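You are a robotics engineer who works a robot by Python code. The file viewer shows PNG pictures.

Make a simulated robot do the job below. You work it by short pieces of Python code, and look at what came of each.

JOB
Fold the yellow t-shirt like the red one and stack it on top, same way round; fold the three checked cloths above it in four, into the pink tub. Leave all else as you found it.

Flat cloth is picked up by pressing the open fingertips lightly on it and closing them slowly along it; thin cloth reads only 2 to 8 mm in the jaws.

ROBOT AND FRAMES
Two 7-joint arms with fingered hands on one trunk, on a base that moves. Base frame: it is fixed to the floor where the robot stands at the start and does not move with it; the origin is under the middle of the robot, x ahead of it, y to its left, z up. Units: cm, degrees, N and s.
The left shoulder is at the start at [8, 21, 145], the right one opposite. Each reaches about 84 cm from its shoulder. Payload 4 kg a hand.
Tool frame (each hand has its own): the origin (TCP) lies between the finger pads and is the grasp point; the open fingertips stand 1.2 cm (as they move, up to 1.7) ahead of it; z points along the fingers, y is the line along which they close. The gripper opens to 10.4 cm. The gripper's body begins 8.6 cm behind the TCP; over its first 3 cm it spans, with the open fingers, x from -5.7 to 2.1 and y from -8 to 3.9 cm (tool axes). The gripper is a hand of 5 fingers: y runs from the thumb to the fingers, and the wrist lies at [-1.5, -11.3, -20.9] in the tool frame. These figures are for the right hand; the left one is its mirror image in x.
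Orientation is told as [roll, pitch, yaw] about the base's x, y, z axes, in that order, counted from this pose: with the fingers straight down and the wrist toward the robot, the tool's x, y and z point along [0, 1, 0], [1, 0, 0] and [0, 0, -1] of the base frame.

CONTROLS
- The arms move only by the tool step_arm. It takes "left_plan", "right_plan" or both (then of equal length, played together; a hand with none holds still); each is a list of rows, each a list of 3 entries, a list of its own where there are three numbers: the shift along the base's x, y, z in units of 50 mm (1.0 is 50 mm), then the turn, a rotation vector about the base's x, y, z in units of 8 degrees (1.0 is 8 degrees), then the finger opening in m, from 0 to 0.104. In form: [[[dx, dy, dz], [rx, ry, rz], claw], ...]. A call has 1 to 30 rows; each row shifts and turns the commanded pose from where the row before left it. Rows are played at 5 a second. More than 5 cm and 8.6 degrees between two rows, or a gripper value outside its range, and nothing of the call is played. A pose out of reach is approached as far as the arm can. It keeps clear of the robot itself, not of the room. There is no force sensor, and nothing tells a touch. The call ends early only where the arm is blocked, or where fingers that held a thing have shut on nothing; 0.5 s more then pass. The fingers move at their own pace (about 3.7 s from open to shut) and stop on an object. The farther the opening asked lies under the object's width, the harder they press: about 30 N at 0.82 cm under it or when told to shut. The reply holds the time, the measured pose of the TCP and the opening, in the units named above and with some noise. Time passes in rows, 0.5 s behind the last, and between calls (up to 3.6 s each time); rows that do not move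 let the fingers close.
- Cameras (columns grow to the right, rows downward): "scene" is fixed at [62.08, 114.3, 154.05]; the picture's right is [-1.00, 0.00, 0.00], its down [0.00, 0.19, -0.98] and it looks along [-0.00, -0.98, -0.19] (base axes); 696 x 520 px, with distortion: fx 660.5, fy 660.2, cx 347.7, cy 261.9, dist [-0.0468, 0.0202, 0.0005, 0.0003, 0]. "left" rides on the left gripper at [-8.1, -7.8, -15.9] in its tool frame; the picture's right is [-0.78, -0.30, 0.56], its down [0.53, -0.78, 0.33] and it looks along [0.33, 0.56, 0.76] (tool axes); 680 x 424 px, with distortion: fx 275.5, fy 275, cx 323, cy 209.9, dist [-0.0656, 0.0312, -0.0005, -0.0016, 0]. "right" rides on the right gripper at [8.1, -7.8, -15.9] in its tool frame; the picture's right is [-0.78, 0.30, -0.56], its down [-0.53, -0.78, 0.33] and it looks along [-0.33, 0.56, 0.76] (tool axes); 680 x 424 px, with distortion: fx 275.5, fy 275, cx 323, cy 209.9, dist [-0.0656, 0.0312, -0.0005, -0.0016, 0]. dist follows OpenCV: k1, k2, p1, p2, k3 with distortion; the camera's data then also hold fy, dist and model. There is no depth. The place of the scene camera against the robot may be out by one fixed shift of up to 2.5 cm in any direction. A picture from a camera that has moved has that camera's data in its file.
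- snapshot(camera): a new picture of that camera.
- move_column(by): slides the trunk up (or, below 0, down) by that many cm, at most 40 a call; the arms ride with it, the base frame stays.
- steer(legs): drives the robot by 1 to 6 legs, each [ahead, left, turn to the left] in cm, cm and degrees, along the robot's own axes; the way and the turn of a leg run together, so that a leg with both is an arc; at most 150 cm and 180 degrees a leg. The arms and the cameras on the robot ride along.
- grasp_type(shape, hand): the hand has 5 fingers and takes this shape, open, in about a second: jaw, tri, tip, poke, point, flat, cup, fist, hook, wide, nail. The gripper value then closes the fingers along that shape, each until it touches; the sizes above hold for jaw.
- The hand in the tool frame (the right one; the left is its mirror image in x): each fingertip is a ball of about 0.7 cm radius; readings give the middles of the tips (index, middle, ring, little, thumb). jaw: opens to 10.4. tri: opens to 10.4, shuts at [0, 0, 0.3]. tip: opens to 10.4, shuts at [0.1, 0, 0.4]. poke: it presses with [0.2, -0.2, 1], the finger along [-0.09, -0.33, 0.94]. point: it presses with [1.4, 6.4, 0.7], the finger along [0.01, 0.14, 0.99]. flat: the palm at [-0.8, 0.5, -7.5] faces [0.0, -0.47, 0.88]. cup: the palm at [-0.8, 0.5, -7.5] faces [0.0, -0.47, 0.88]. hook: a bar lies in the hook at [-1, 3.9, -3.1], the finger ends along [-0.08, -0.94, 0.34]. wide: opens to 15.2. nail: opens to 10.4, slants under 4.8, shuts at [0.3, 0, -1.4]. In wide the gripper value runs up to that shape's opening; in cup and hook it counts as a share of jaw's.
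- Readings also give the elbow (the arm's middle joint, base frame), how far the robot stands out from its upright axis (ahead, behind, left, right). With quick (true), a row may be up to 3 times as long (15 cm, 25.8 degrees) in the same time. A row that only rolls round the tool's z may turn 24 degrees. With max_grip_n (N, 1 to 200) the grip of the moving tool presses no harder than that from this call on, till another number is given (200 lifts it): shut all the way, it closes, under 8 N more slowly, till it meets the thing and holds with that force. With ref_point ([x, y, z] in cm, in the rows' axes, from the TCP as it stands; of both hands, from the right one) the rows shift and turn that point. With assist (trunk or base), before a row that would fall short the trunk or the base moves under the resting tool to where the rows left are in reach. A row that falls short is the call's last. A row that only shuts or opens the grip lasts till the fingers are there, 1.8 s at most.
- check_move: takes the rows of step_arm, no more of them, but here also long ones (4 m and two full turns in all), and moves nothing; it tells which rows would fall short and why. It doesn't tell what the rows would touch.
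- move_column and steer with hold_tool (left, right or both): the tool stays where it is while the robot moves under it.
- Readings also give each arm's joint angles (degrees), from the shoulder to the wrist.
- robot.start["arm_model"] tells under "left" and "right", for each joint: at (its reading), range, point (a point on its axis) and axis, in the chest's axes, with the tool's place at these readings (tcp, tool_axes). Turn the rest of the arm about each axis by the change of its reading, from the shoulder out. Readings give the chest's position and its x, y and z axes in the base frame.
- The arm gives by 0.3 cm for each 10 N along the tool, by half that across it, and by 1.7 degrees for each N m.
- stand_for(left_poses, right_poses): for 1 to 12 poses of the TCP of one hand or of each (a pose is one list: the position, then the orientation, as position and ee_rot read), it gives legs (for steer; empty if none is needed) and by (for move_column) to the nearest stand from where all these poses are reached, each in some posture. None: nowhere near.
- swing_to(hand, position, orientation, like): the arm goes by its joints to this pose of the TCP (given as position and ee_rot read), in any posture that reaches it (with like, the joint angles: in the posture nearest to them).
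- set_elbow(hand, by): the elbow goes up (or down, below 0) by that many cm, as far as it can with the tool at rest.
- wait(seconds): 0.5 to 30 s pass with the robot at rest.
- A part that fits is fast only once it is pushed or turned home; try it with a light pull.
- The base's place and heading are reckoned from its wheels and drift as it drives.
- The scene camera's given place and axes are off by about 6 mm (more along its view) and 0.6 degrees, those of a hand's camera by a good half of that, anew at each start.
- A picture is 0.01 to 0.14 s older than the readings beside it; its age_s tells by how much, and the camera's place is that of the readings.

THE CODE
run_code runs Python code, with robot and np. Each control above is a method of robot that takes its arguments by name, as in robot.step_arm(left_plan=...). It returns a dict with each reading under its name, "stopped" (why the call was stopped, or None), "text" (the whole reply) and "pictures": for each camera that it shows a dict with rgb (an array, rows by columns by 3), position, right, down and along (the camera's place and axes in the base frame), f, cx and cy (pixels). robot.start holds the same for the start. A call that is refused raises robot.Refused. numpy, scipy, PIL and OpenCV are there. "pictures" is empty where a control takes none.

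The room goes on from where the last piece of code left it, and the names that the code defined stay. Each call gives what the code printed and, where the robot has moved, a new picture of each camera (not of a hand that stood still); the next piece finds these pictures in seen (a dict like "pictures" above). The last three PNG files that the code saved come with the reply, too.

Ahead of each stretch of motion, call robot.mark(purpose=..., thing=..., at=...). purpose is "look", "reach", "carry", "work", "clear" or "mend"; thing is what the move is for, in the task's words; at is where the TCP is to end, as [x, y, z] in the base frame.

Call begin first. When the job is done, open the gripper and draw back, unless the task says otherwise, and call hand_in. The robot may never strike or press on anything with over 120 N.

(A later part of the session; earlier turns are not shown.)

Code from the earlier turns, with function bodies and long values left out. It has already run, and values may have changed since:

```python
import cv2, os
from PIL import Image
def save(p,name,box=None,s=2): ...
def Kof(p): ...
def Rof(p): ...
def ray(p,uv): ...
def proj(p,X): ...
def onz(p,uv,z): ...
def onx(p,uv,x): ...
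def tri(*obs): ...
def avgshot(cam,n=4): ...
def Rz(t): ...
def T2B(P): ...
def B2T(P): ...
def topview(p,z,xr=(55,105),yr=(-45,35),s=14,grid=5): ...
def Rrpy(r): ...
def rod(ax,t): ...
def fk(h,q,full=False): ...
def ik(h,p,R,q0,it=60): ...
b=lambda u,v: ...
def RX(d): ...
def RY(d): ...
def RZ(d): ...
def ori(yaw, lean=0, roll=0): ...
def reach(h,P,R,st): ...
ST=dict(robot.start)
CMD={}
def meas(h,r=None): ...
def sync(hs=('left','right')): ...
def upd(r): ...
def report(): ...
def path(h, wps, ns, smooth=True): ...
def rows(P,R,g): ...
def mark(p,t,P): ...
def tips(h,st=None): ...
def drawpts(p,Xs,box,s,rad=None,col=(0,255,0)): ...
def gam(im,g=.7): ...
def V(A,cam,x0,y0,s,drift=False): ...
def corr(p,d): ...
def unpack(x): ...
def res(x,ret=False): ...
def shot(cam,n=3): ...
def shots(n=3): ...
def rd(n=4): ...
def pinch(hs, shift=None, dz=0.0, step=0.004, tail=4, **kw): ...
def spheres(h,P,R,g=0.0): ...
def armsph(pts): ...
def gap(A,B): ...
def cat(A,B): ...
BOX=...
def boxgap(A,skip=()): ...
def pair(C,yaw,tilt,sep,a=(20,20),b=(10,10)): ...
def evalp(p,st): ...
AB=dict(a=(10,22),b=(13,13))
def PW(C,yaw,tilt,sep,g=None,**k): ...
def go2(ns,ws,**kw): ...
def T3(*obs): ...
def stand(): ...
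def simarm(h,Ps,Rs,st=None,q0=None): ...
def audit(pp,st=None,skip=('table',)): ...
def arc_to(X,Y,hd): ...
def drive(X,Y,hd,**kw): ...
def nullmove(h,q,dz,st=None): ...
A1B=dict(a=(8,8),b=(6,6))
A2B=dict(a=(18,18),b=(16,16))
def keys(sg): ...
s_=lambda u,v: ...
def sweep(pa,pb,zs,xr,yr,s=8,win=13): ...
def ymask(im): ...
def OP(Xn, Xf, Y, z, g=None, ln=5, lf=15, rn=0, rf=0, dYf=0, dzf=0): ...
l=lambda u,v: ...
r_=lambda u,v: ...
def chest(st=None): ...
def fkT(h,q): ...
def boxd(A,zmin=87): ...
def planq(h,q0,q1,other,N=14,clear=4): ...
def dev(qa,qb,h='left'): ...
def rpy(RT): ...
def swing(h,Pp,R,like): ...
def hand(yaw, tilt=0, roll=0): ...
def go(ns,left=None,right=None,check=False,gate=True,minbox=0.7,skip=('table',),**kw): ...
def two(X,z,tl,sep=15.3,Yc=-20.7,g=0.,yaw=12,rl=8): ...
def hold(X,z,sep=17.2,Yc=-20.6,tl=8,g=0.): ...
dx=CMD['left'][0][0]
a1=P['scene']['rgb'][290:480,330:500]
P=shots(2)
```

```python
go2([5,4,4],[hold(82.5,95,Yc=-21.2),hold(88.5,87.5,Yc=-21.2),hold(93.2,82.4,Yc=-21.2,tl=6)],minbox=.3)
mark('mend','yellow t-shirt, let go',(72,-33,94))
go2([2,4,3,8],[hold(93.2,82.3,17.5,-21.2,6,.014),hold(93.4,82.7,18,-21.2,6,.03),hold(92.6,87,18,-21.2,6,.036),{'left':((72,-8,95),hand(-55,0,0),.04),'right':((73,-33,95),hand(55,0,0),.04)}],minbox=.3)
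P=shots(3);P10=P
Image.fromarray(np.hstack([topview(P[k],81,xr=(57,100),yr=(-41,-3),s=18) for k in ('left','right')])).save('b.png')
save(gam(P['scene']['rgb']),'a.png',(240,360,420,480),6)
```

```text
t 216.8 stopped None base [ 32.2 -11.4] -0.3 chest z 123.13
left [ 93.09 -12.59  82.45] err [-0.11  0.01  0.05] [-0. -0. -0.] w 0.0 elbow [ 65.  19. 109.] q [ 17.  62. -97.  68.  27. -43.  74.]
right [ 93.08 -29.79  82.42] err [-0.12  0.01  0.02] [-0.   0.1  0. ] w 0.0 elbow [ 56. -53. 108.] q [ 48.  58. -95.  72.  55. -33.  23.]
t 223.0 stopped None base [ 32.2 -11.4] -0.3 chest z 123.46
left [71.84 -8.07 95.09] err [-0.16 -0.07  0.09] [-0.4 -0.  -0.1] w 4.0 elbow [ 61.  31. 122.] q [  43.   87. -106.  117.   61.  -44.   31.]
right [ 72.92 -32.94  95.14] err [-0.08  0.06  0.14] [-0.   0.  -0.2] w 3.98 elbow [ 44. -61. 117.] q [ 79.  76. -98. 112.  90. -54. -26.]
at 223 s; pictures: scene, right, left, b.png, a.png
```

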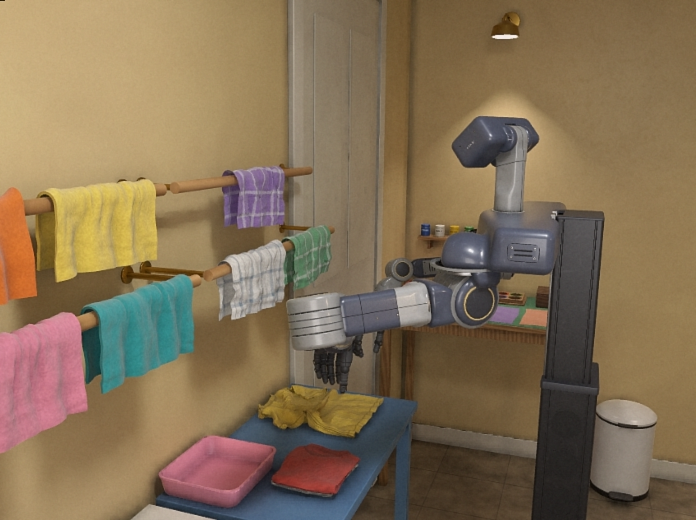

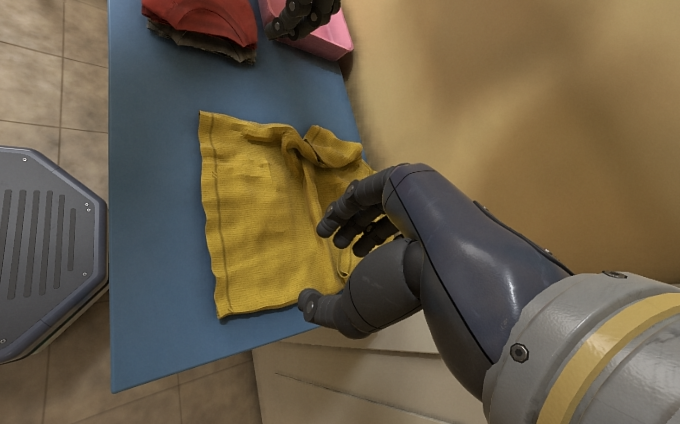

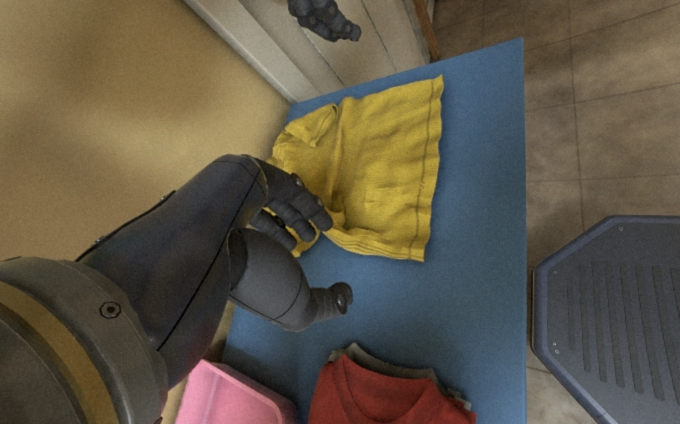

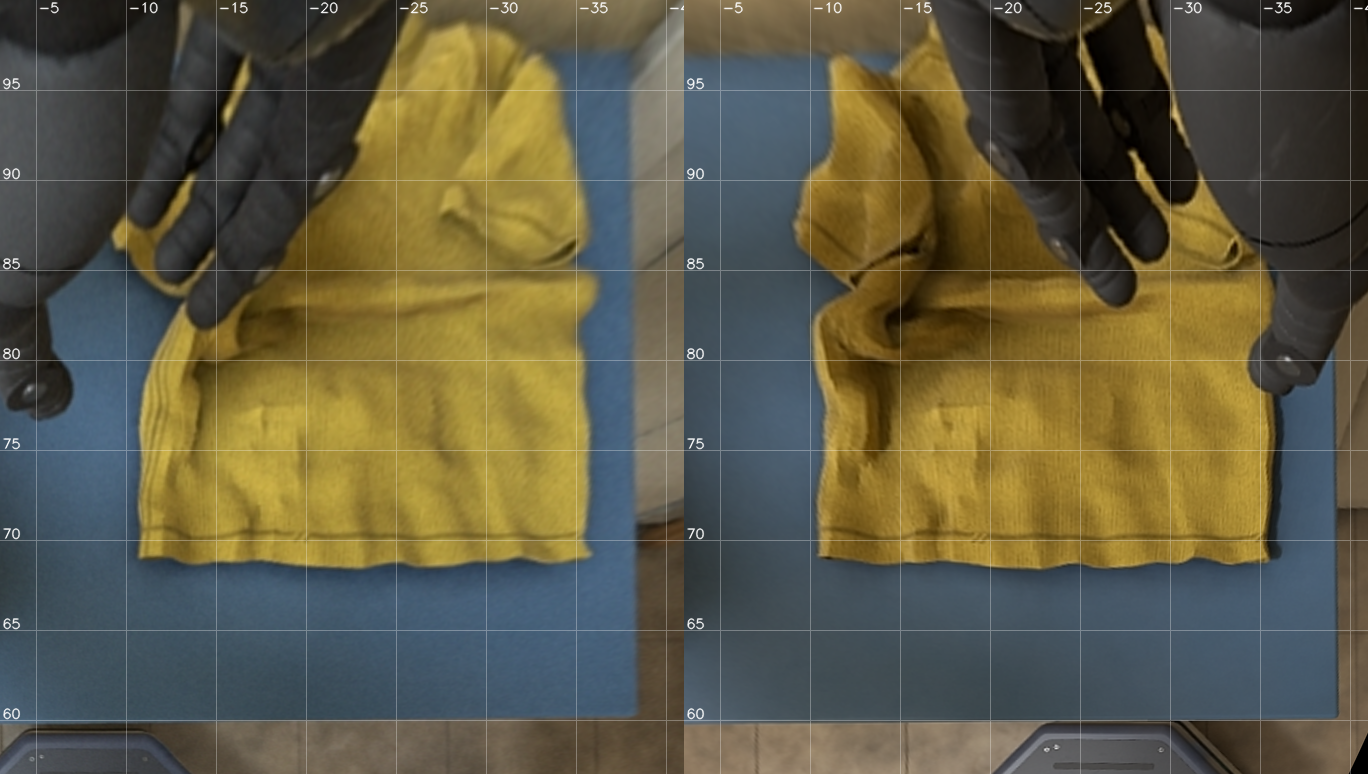

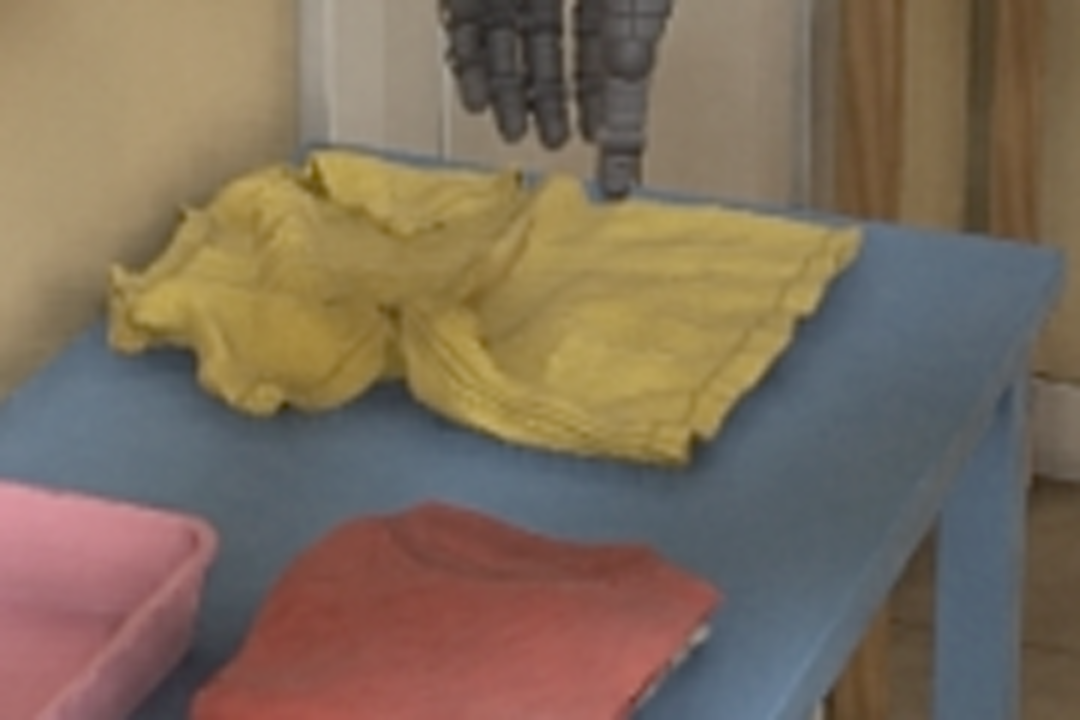

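```python
sync()
LW=[((70.3,-11.3,85),ori(-90),.032),((70.3,-11.3,81.1),)]
RW=[((70.3,-34.7,85),ori(90),.032),((70.3,-34.7,81.1),)]
mark('mend','yellow t-shirt, hem corners',(70.3,-34.7,81.2))
go([6,3],left=LW,right=RW)
r=pinch(('left','right'),shift=dict(left=(0,-.6,0),right=(0,.6,0)))
mark('mend','yellow t-shirt, draw smooth',(62.6,-33.2,82.3))
go([2,5],left=[((69.8,-11.8,82.3),),((62.6,-10.6,82.3),)],right=[((69.8,-34.1,82.3),),((62.6,-33.2,82.3),)])
P=shots(2)
save(gam(P['scene']['rgb']),'a.png',(240,360,420,480),6)
Image.fromarray(np.hstack([topview(P[k],81,xr=(57,100),yr=(-41,-3),s=18) for k in ('left','right')])).save('b.png')
```

```text
t 225.3 stopped None base [ 32.2 -11.4] -0.3 chest z 123.15
left [ 70.18 -11.29  81.32] err [-0.12  0.01  0.22] [ 0.  -0.3  0.1] w 3.33 elbow [ 64.  26. 116.] q [  31.   74. -120.   93.   93.  -29.  -36.]
right [ 70.17 -34.62  81.28] err [-0.13  0.08  0.18] [0.4 0.1 0.1] w 3.3 elbow [ 45. -59. 110.] q [  75.   62. -107.   88.  100.  -64.  -82.]
t 228.1 stopped None base [ 32.2 -11.4] -0.3 chest z 123.13
left [ 70.28 -12.02  81.41] err [-0.02 -0.12  0.31] [ 0.  -0.3  0.1] w 0.0 elbow [ 65.  26. 116.] q [  30.   74. -119.   92.   93.  -29.  -35.]
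right [ 70.18 -34.04  81.31] err [-0.12  0.06  0.21] [0.4 0.1 0.2] w 0.55 elbow [ 46. -59. 109.] q [  74.   62. -107.   89.   99.  -64.  -81.]
{'left': [[-0.57, 0.6, 0.53], [1.13, 0.25, 0.56], [2.84, -0.01, -0.05], [4.3, 0.16, -1.18], [-0.02, -0.91, 0.5]], 'right': [[0.64, 1.21, 0.4], [-1.18, 0.81, 0.21], [-2.91, 0.52, 0.04], [-4.34, 0.82, -1.15], [0.07, 0.22, -0.2]]}
t 231.0 stopped None base [ 32.2 -11.4] -0.3 chest z 123.09
left [ 62.53 -10.59  82.31] err [-0.07  0.01  0.01] [ 0.3 -0.2  0.2] w 0.0 elbow [ 63.  28. 116.] q [  36.   74. -126.  108.   66.  -26.   -8.]
right [ 62.53 -33.22  82.27] err [-0.07 -0.02 -0.03] [0.2 0.1 0.2] w 0.26 elbow [ 39. -60. 111.] q [  89.   64. -117.  105.   94.  -60.  -78.]
at 231 s; pictures: scene, right, left, a.png, b.png
```

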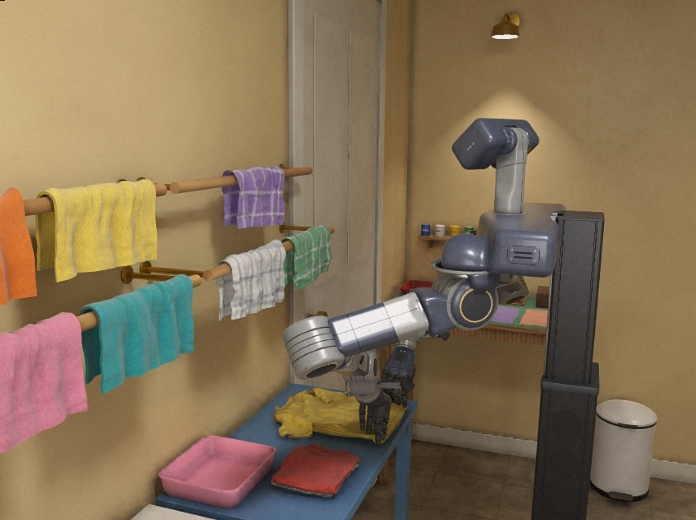

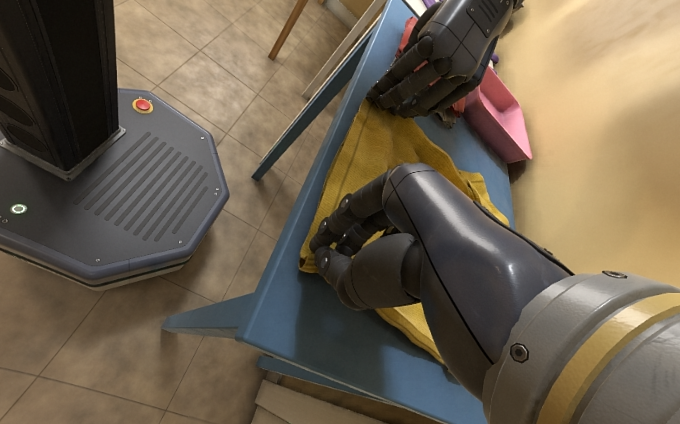

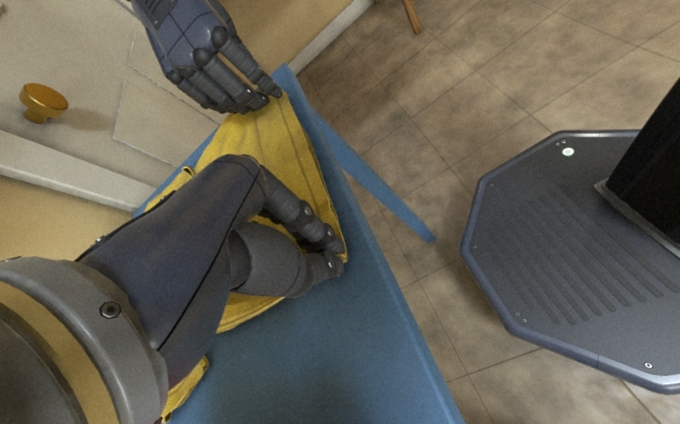

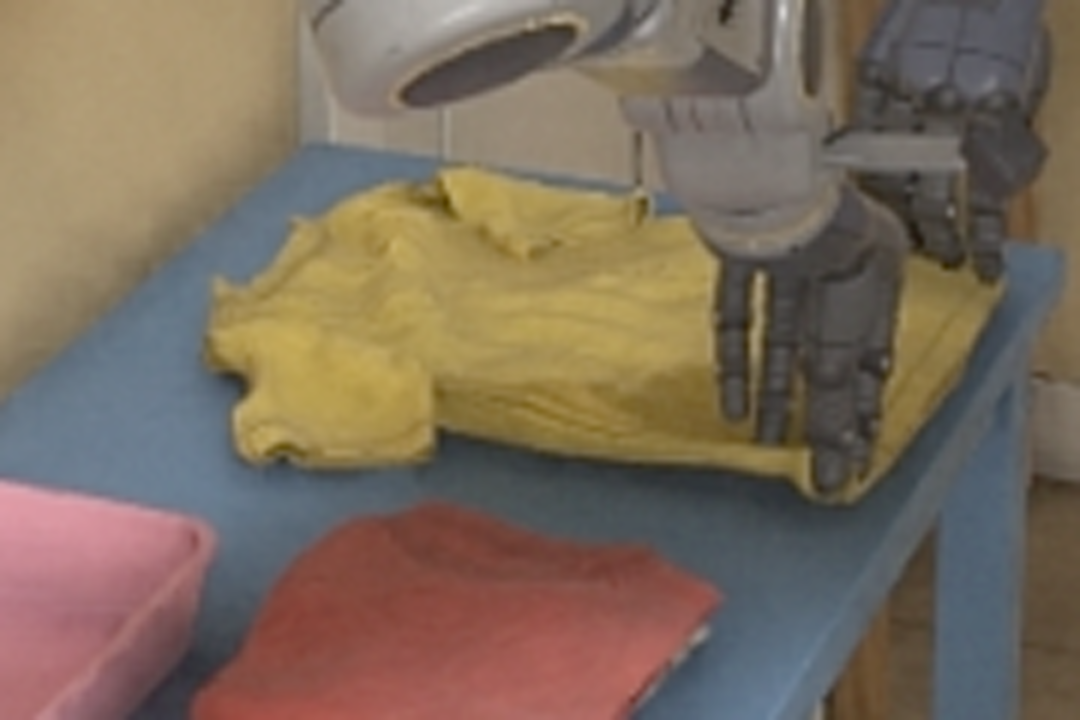

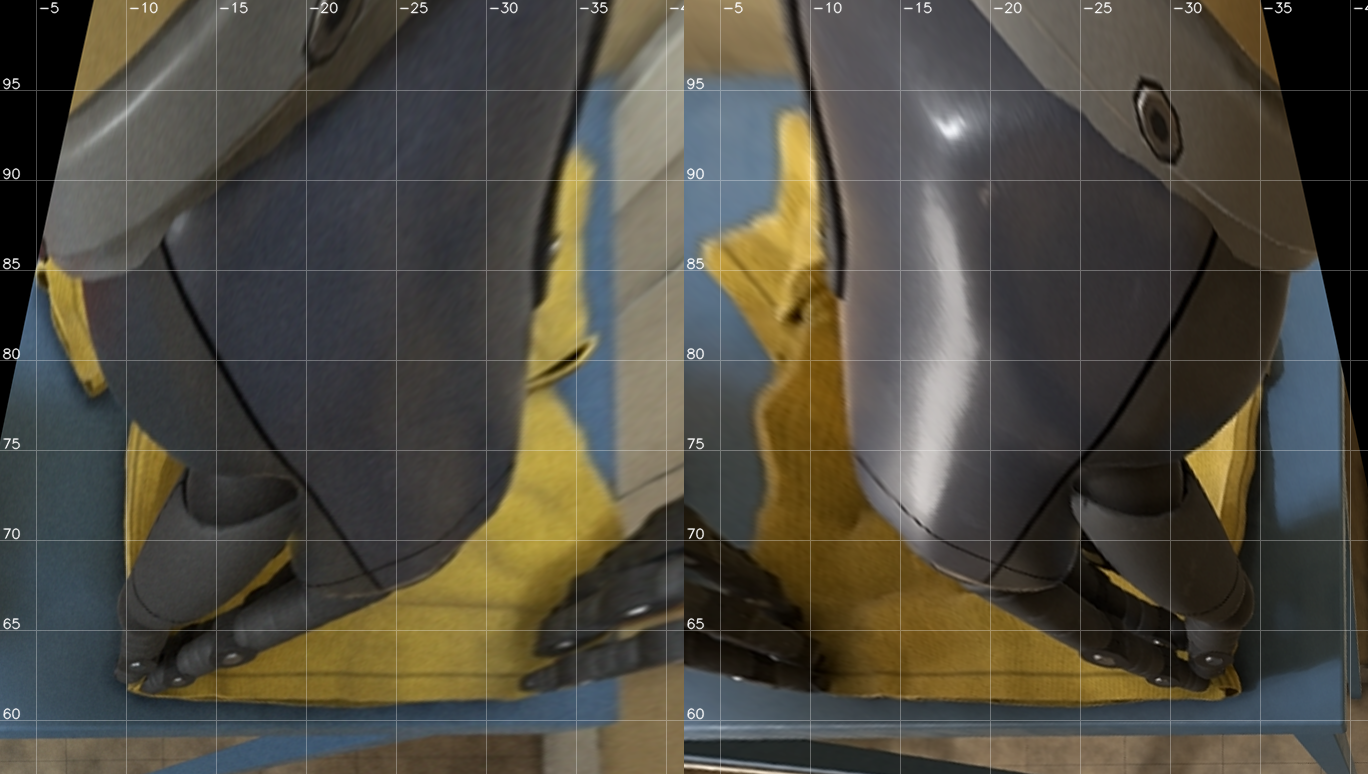

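```python
mark('mend','yellow t-shirt, right-hand sleeve',(83,-27,83))
go([2,4,3,7],left=[((62.6,-10.4,82.0),None,.014),((62.6,-9.2,82.4),None,.028),((63.5,-9.2,87),None,.032),((80,-14,93),ori(-75,10),.032)])
P=shots(3)
Image.fromarray(topview(P['left'],81.3,xr=(57,100),yr=(-41,-3),s=24)).save('b.png')
save(gam(P['scene']['rgb']),'a.png',(240,360,420,480),6)
```

```text
t 235.4 stopped None base [ 32.2 -11.4] -0.3 chest z 123.11
left [ 79.95 -13.99  92.85] err [-0.05  0.01 -0.15] [ 0.3 -0.1  0.3] w 2.99 elbow [ 66.  25. 123.] q [  27.   88. -109.   95.   78.  -31.   -3.]
right [ 62.61 -33.21  82.21] err [ 0.01 -0.01 -0.09] [0.2 0.1 0.1] w 0.26 elbow [ 39. -60. 111.] q [  88.   64. -117.  105.   94.  -60.  -78.]
at 235 s; pictures: scene, left, b.png, a.png
```

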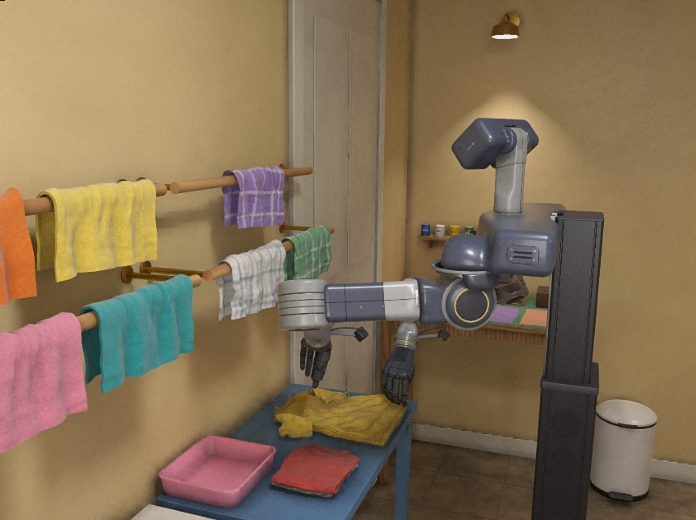

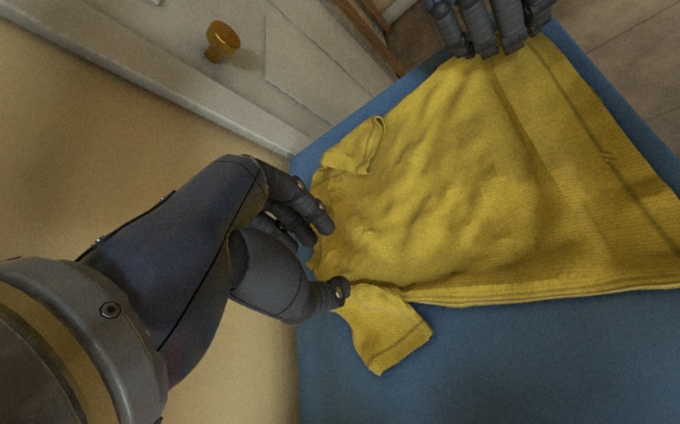

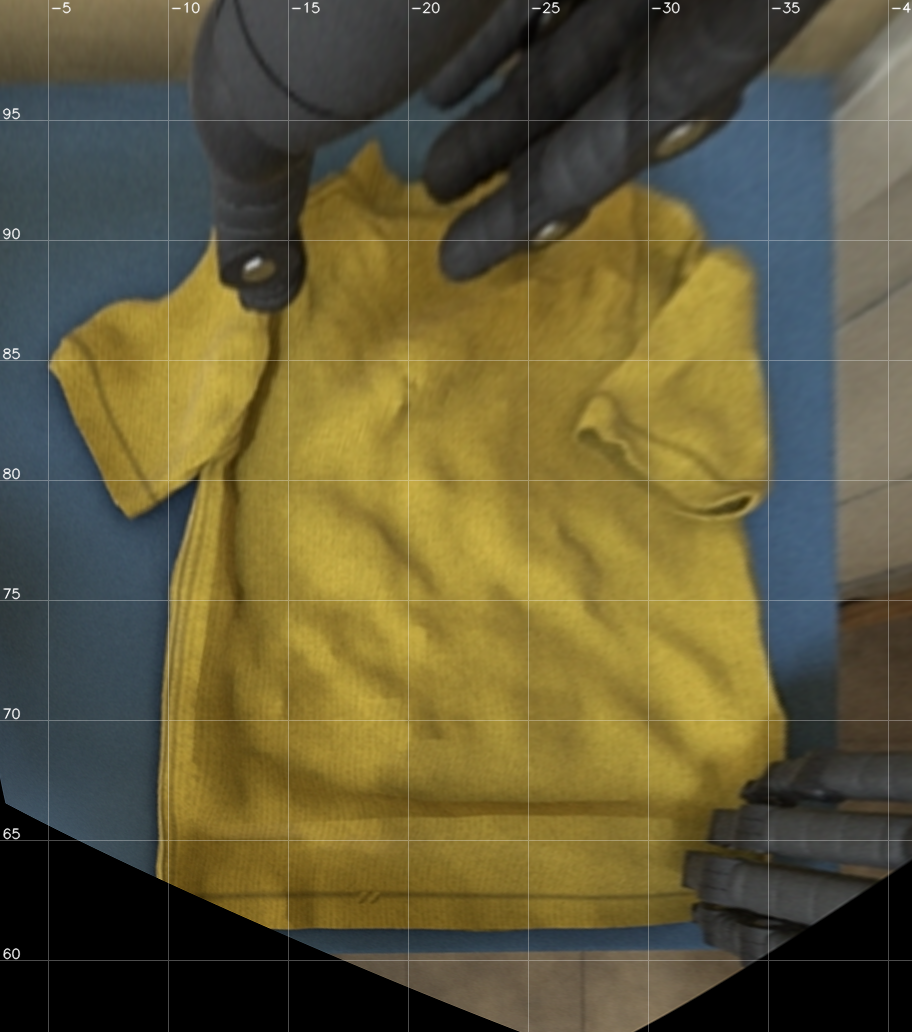

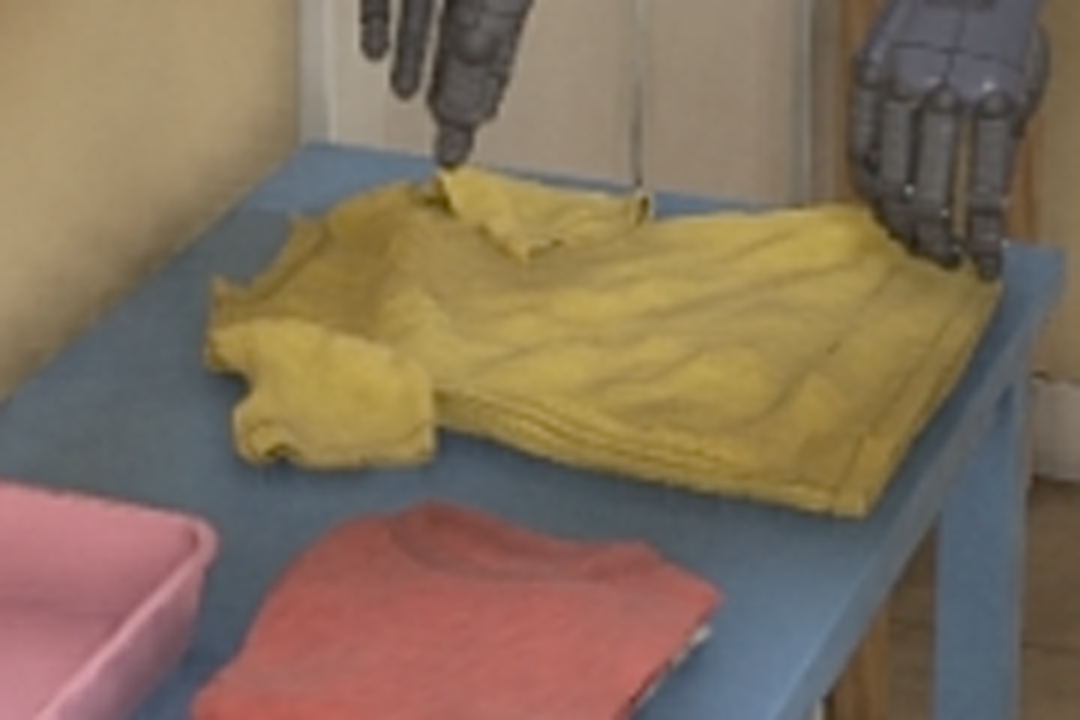

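```python
report()
```

```text
t 235.4 stopped None base [ 32.2 -11.4] -0.3 chest z 123.11
left [ 79.95 -13.99  92.85] err [-0.05  0.01 -0.15] [ 0.3 -0.1  0.3] w 2.99 elbow [ 66.  25. 123.] q [  27.   88. -109.   95.   78.  -31.   -3.]
right [ 62.61 -33.21  82.21] err [ 0.01 -0.01 -0.09] [0.2 0.1 0.1] w 0.26 elbow [ 39. -60. 111.] q [  88.   64. -117.  105.   94.  -60.  -78.]
at 235 s; pictures: none, as the robot has not moved
```

```python
S1=shots(3)
save(S1['scene'],'s.png',s=1.6)
save(np.hstack([S1['left']['rgb'],S1['right']['rgb']]),'h.png',s=1.3)
a=topview(S1['left'],80.5,xr=(55,100),yr=(-45,5),s=16);b=topview(S1['right'],80.5,xr=(55,100),yr=(-45,5),s=16)
save(np.hstack([a,b]),'t.png',s=1)
print(AB,A1B,A2B,BOX)
```

```text
{'a': (10, 22), 'b': (13, 13)} {'a': (8, 8), 'b': (6, 6)} {'a': (18, 18), 'b': (16, 16)} {'white': ((83.2, -1.5, 115.5), (88, 21.5, 131)), 'green': ((83.4, -31, 116.3), (88, -8, 131)), 'purple': ((89.3, -15.5, 131), (94, 7.2, 147)), 'rail': ((84, -37, 126), (87, 26, 129.5)), 'uprail': ((90, -37, 142), (93, 26, 145.5)), 'wall': ((98.5, -200, 0), (120, 200, 250)), 'tub': ((80.4, 7.4, 80), (99, 28.1, 84.5)), 'table': ((60, -39.5, 60), (99, 90, 80)), 'teal': ((83.3, 33, 112), (88, 62, 131))}
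at 235 s; pictures: s.png, h.png, t.png
```

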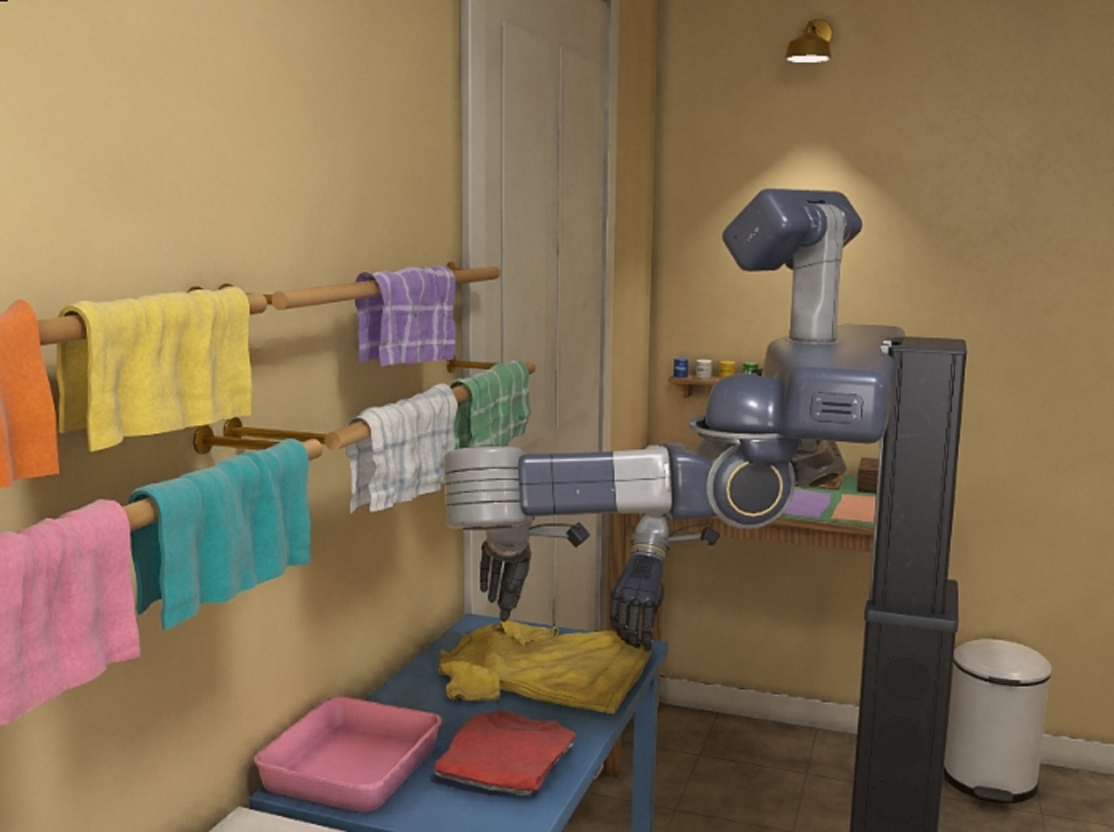

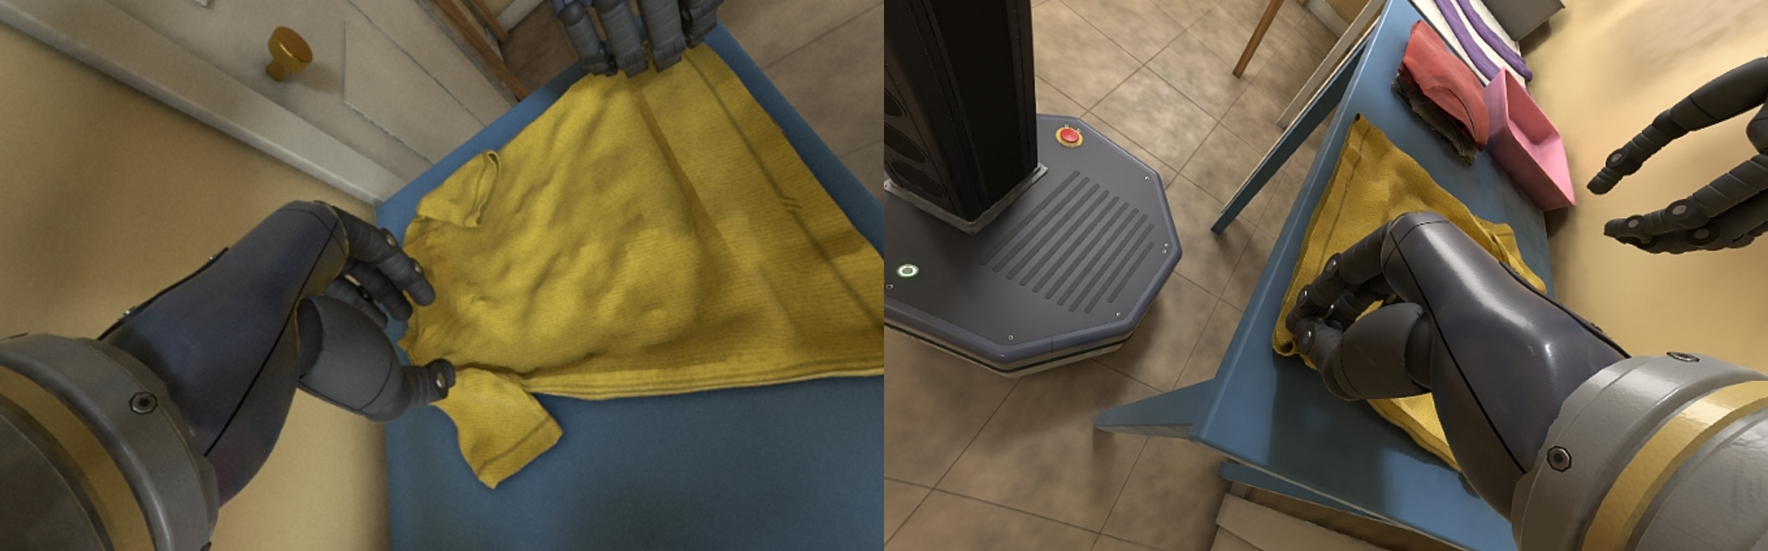

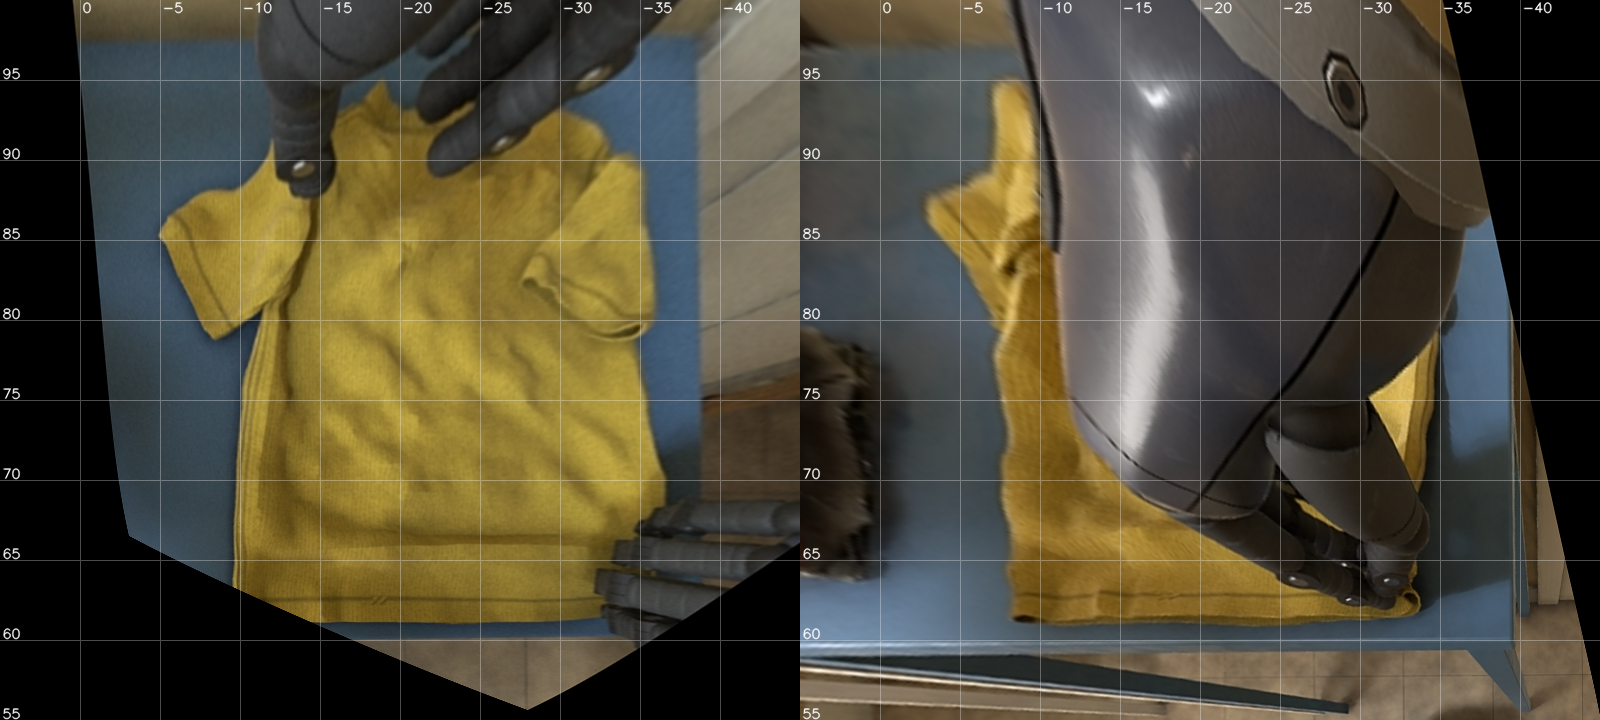

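```python
L=S1['left'];Sc=S1['scene']
save(gam(L['rgb']) if False else L['rgb'],'a.png',box=(290,90,430,210),s=7)
save(Sc['rgb'],'b.png',box=(265,375,365,445),s=11)
print(proj(L,T2B([82,-27.2,82])),proj(Sc,T2B([82,-27.2,82])))
print(B2T(L['position']),B2T(Sc['position']))
```

```text
[[364.09651867 170.1196459 ]] [[330.26722683 399.47429453]]
[ 67.2532681   -8.46146893 106.87208238] [ 20.61367357 129.30390056 153.51004876]
at 235 s; pictures: a.png, b.png
```

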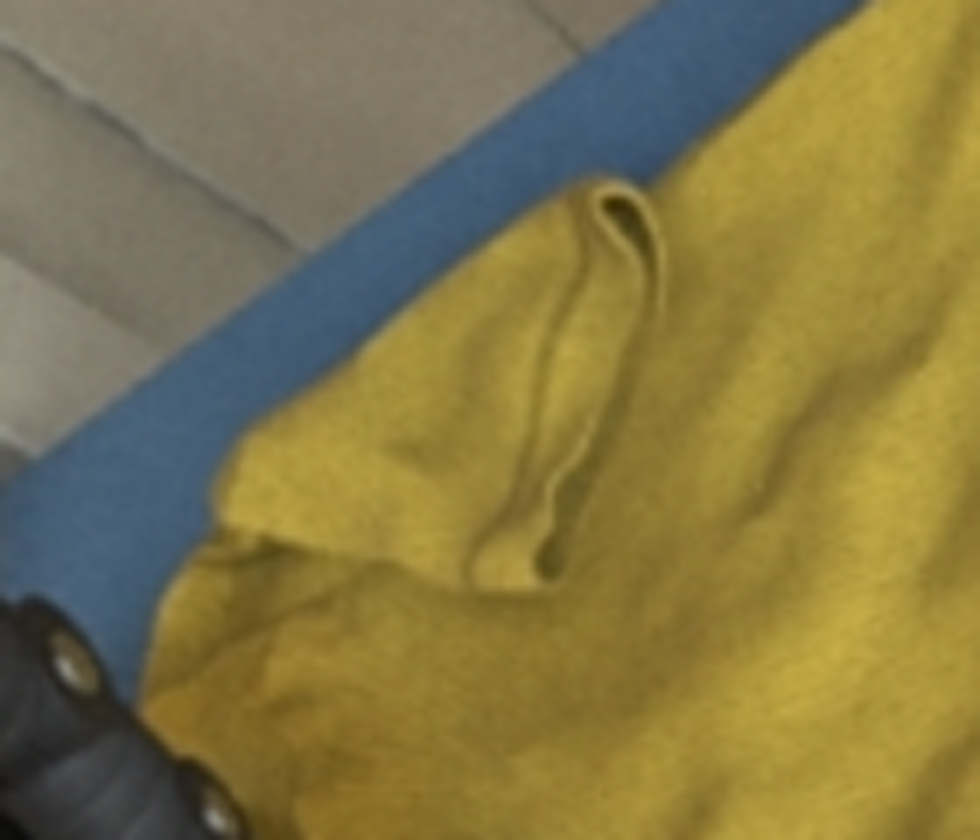

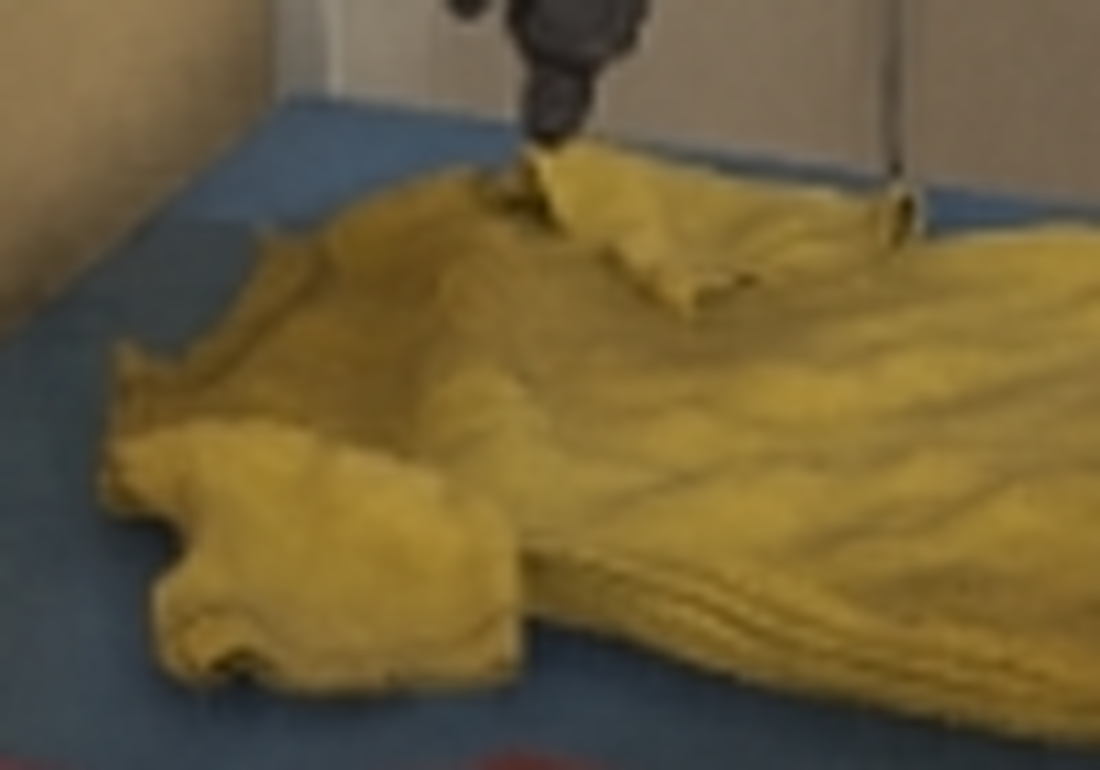

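```python
def uvz(u,v,box,s): return (box[0]+(u+.5)/s-.5,box[1]+(v+.5)/s-.5)
bl=(290,90);bs=(265,375)
for nm,a,b in [('tip',(555,590),(690,315)),('tip top',(535,550),(695,288)),('lowcorner',(610,182),(900,185)),('foldtop',(225,470),(540,150))]:
    print(nm,T3((L,uvz(*a,bl,7)),(Sc,uvz(*b,bs,11))))
print(np.array(ST['left_fingertips']))
```

```text
tip (array([ 82.7, -27.4,  80.6]), [0.33, 0.33])
tip top (array([ 82.7, -28.1,  81. ]), [0.39, 0.39])
lowcorner (array([ 79.1, -33.6,  82.3]), [0.51, 0.51])
foldtop (array([ 89.4, -33.7,  81.5]), [0.28, 0.28])
[[-0.6   2.25  0.41]
 [ 1.04  2.31  0.42]
 [ 2.74  2.32  0.02]
 [ 4.31  2.45 -1.22]
 [-0.01 -2.3   0.26]]
at 235 s; pictures: none, as the robot has not moved
```

```python
R=ori(-80,8)
wl=[((82.3,-25,89.5),R,.028),((83.0,-30.3,84.2),R,.028)]
pp={'left':path('left',wl,[4,4]),'right':path('right',[(None,None,None)],[8])}
audit(pp)
mark('reach','yellow t-shirt sleeve',(83,-30.3,81.9))
go([4,4],left=wl)
S2=shots(3)
L=S2['left']
save(np.hstack([L['rgb'],S2['right']['rgb']]),'h.png',s=1.3)
save(topview(L,81.2,xr=(72,97),yr=(-42,-17),s=32),'t.png',s=1)
save(S2['scene']['rgb'],'b.png',box=(265,365,385,445),s=9)
print(B2T(tips('left')).round(2))
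```

```text
left ik err 0.00 margin 37 box (np.float64(2.9), 'green') arm-table (np.float64(4.1), 'green') q [ -7.  69. -95.  53.  83. -35. -23.]
right ik err 0.00 margin 19 box (np.float64(22.5), 'green') arm-table (np.float64(21.2), 'table') q [  88.   64. -118.  105.   94.  -60.  -77.]
arms gap 9.0
t 238.2 stopped None base [ 32.2 -11.4] -0.3 chest z 123.04
left [ 82.97 -30.31  84.18] err [-0.03 -0.01 -0.02] [ 0.1 -0.1  0.1] w 2.76 elbow [ 69.   8. 115.] q [  -8.   74. -104.   55.   90.  -30.  -20.]
right [ 62.59 -33.26  82.17] err [-0.01 -0.06 -0.13] [0.2 0.1 0.1] w 0.26 elbow [ 39. -60. 111.] q [  88.   64. -118.  105.   94.  -60.  -78.]
[[ 82.92 -32.45  83.78]
 [ 84.53 -32.18  83.97]
 [ 86.03 -31.87  84.64]
 [ 87.43 -31.93  86.02]
 [ 82.73 -28.18  83.86]]
at 238 s; pictures: scene, left, h.png, t.png, b.png
```

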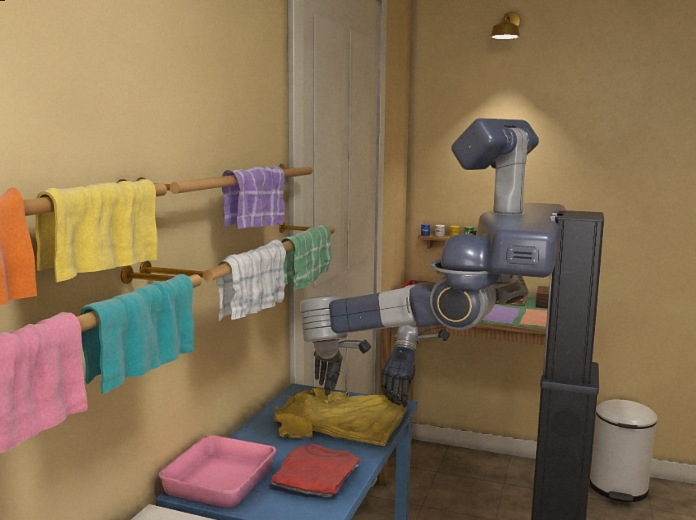

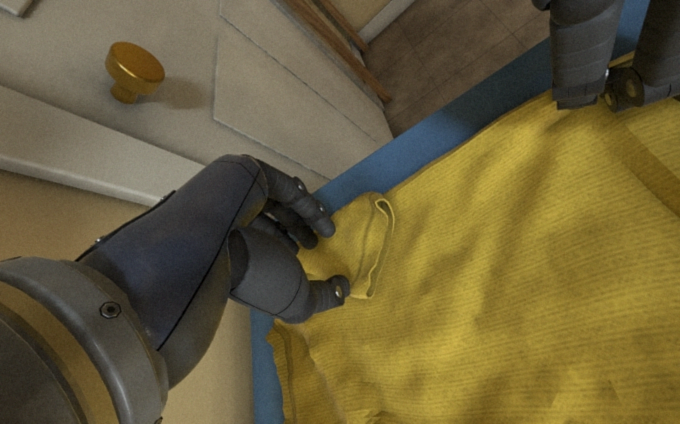

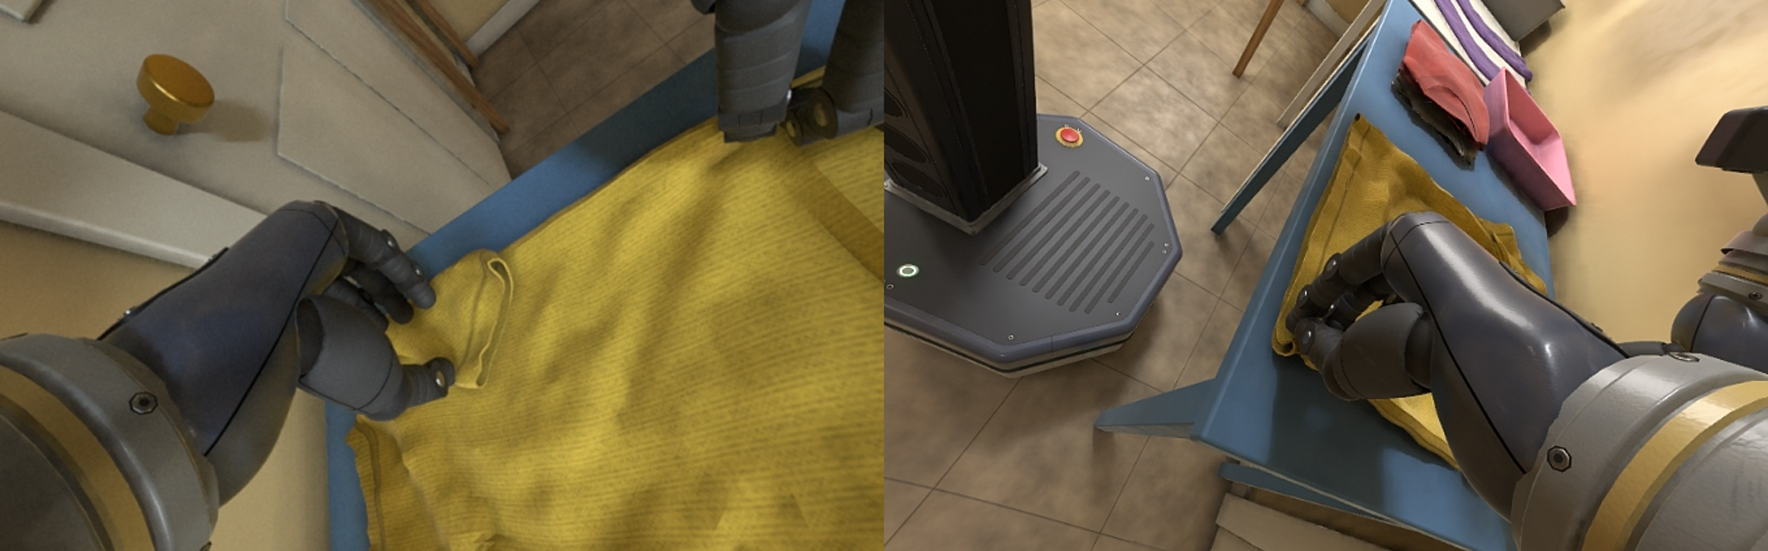

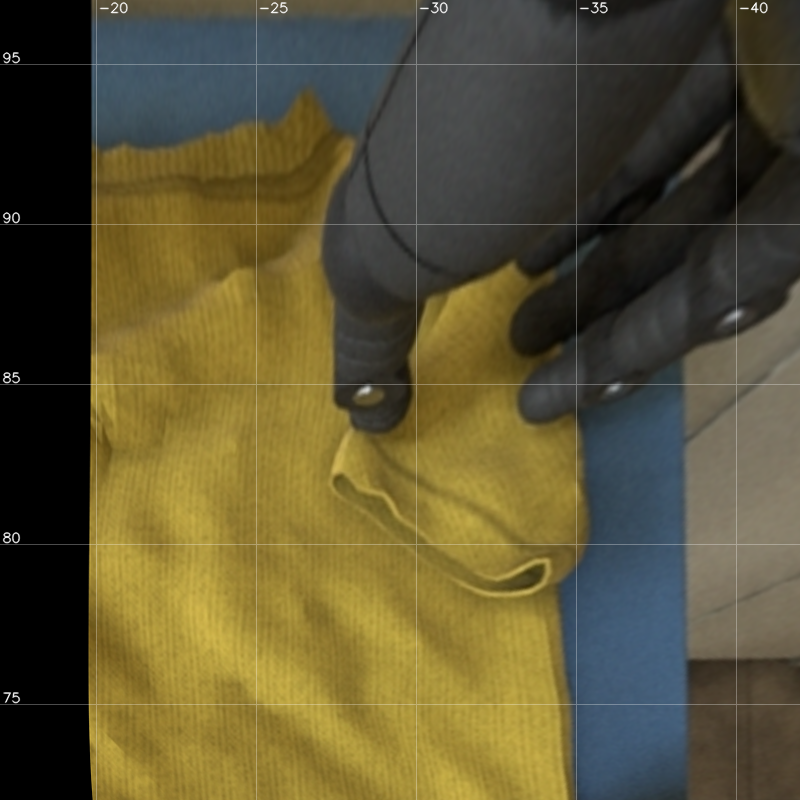

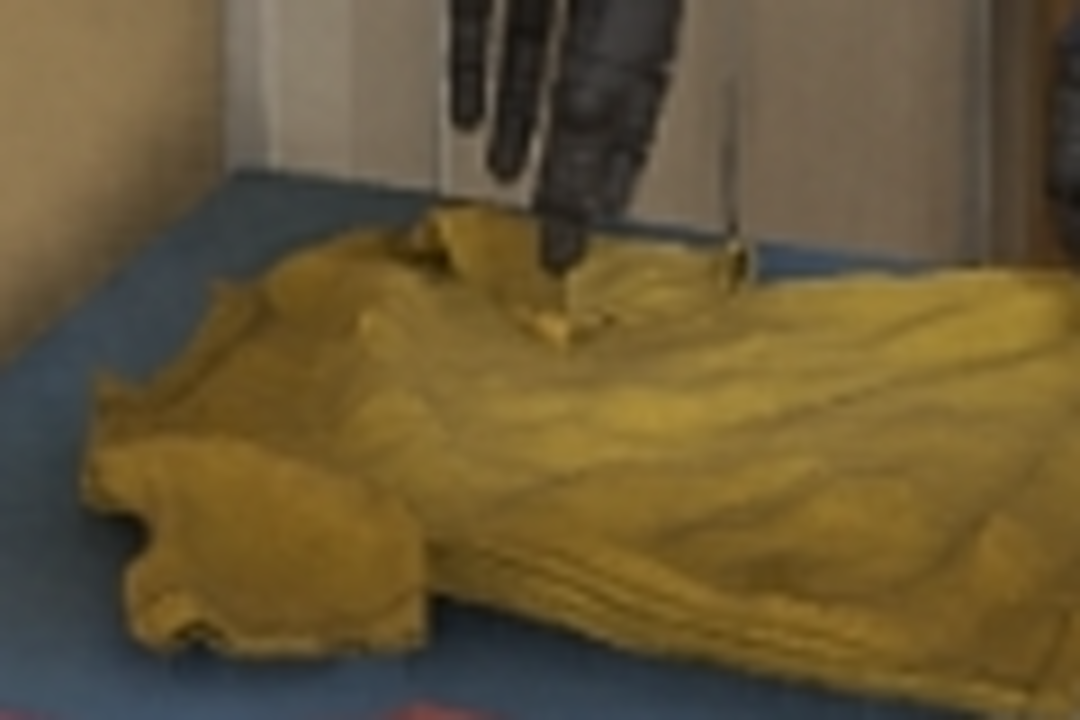

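```python
go([3],left=[((82.7,-30.35,81.8),None,None)])
pinch(['left'],shift={'left':(0,0.3,0)})
S3=shots(2)
save(S3['left']['rgb'],'a.png',box=(250,150,450,350),s=4.5)
save(S3['scene']['rgb'],'b.png',box=(265,365,385,445),s=9)
```

```text
t 239.3 stopped None base [ 32.2 -11.4] -0.3 chest z 123.04
left [ 82.66 -30.37  81.82] err [-0.04 -0.02  0.02] [ 0.2 -0.1  0.1] w 2.76 elbow [ 69.   7. 114.] q [  -9.   71. -104.   52.   89.  -29.  -22.]
right [ 62.58 -33.26  82.18] err [-0.02 -0.06 -0.12] [0.2 0.1 0.1] w 0.26 elbow [ 39. -60. 111.] q [  88.   64. -118.  105.   94.  -60.  -78.]
t 241.4 stopped None base [ 32.2 -11.4] -0.3 chest z 123.04
left [ 82.72 -30.08  81.73] err [ 0.02 -0.03 -0.07] [ 0.1 -0.1  0.1] w 0.57 elbow [ 69.   8. 114.] q [  -8.   71. -104.   52.   89.  -29.  -22.]
right [ 62.58 -33.26  82.17] err [-0.02 -0.06 -0.13] [0.2 0.1 0.1] w 0.26 elbow [ 39. -60. 111.] q [  88.   64. -118.  105.   94.  -60.  -78.]
{'left': [[-0.17, 1.16, 0.4], [1.15, 0.66, 0.27], [2.75, 0.64, 0.07], [4.28, 0.7, -1.16], [0.1, 0.68, -0.44]]}
at 242 s; pictures: scene, left, a.png, b.png
```

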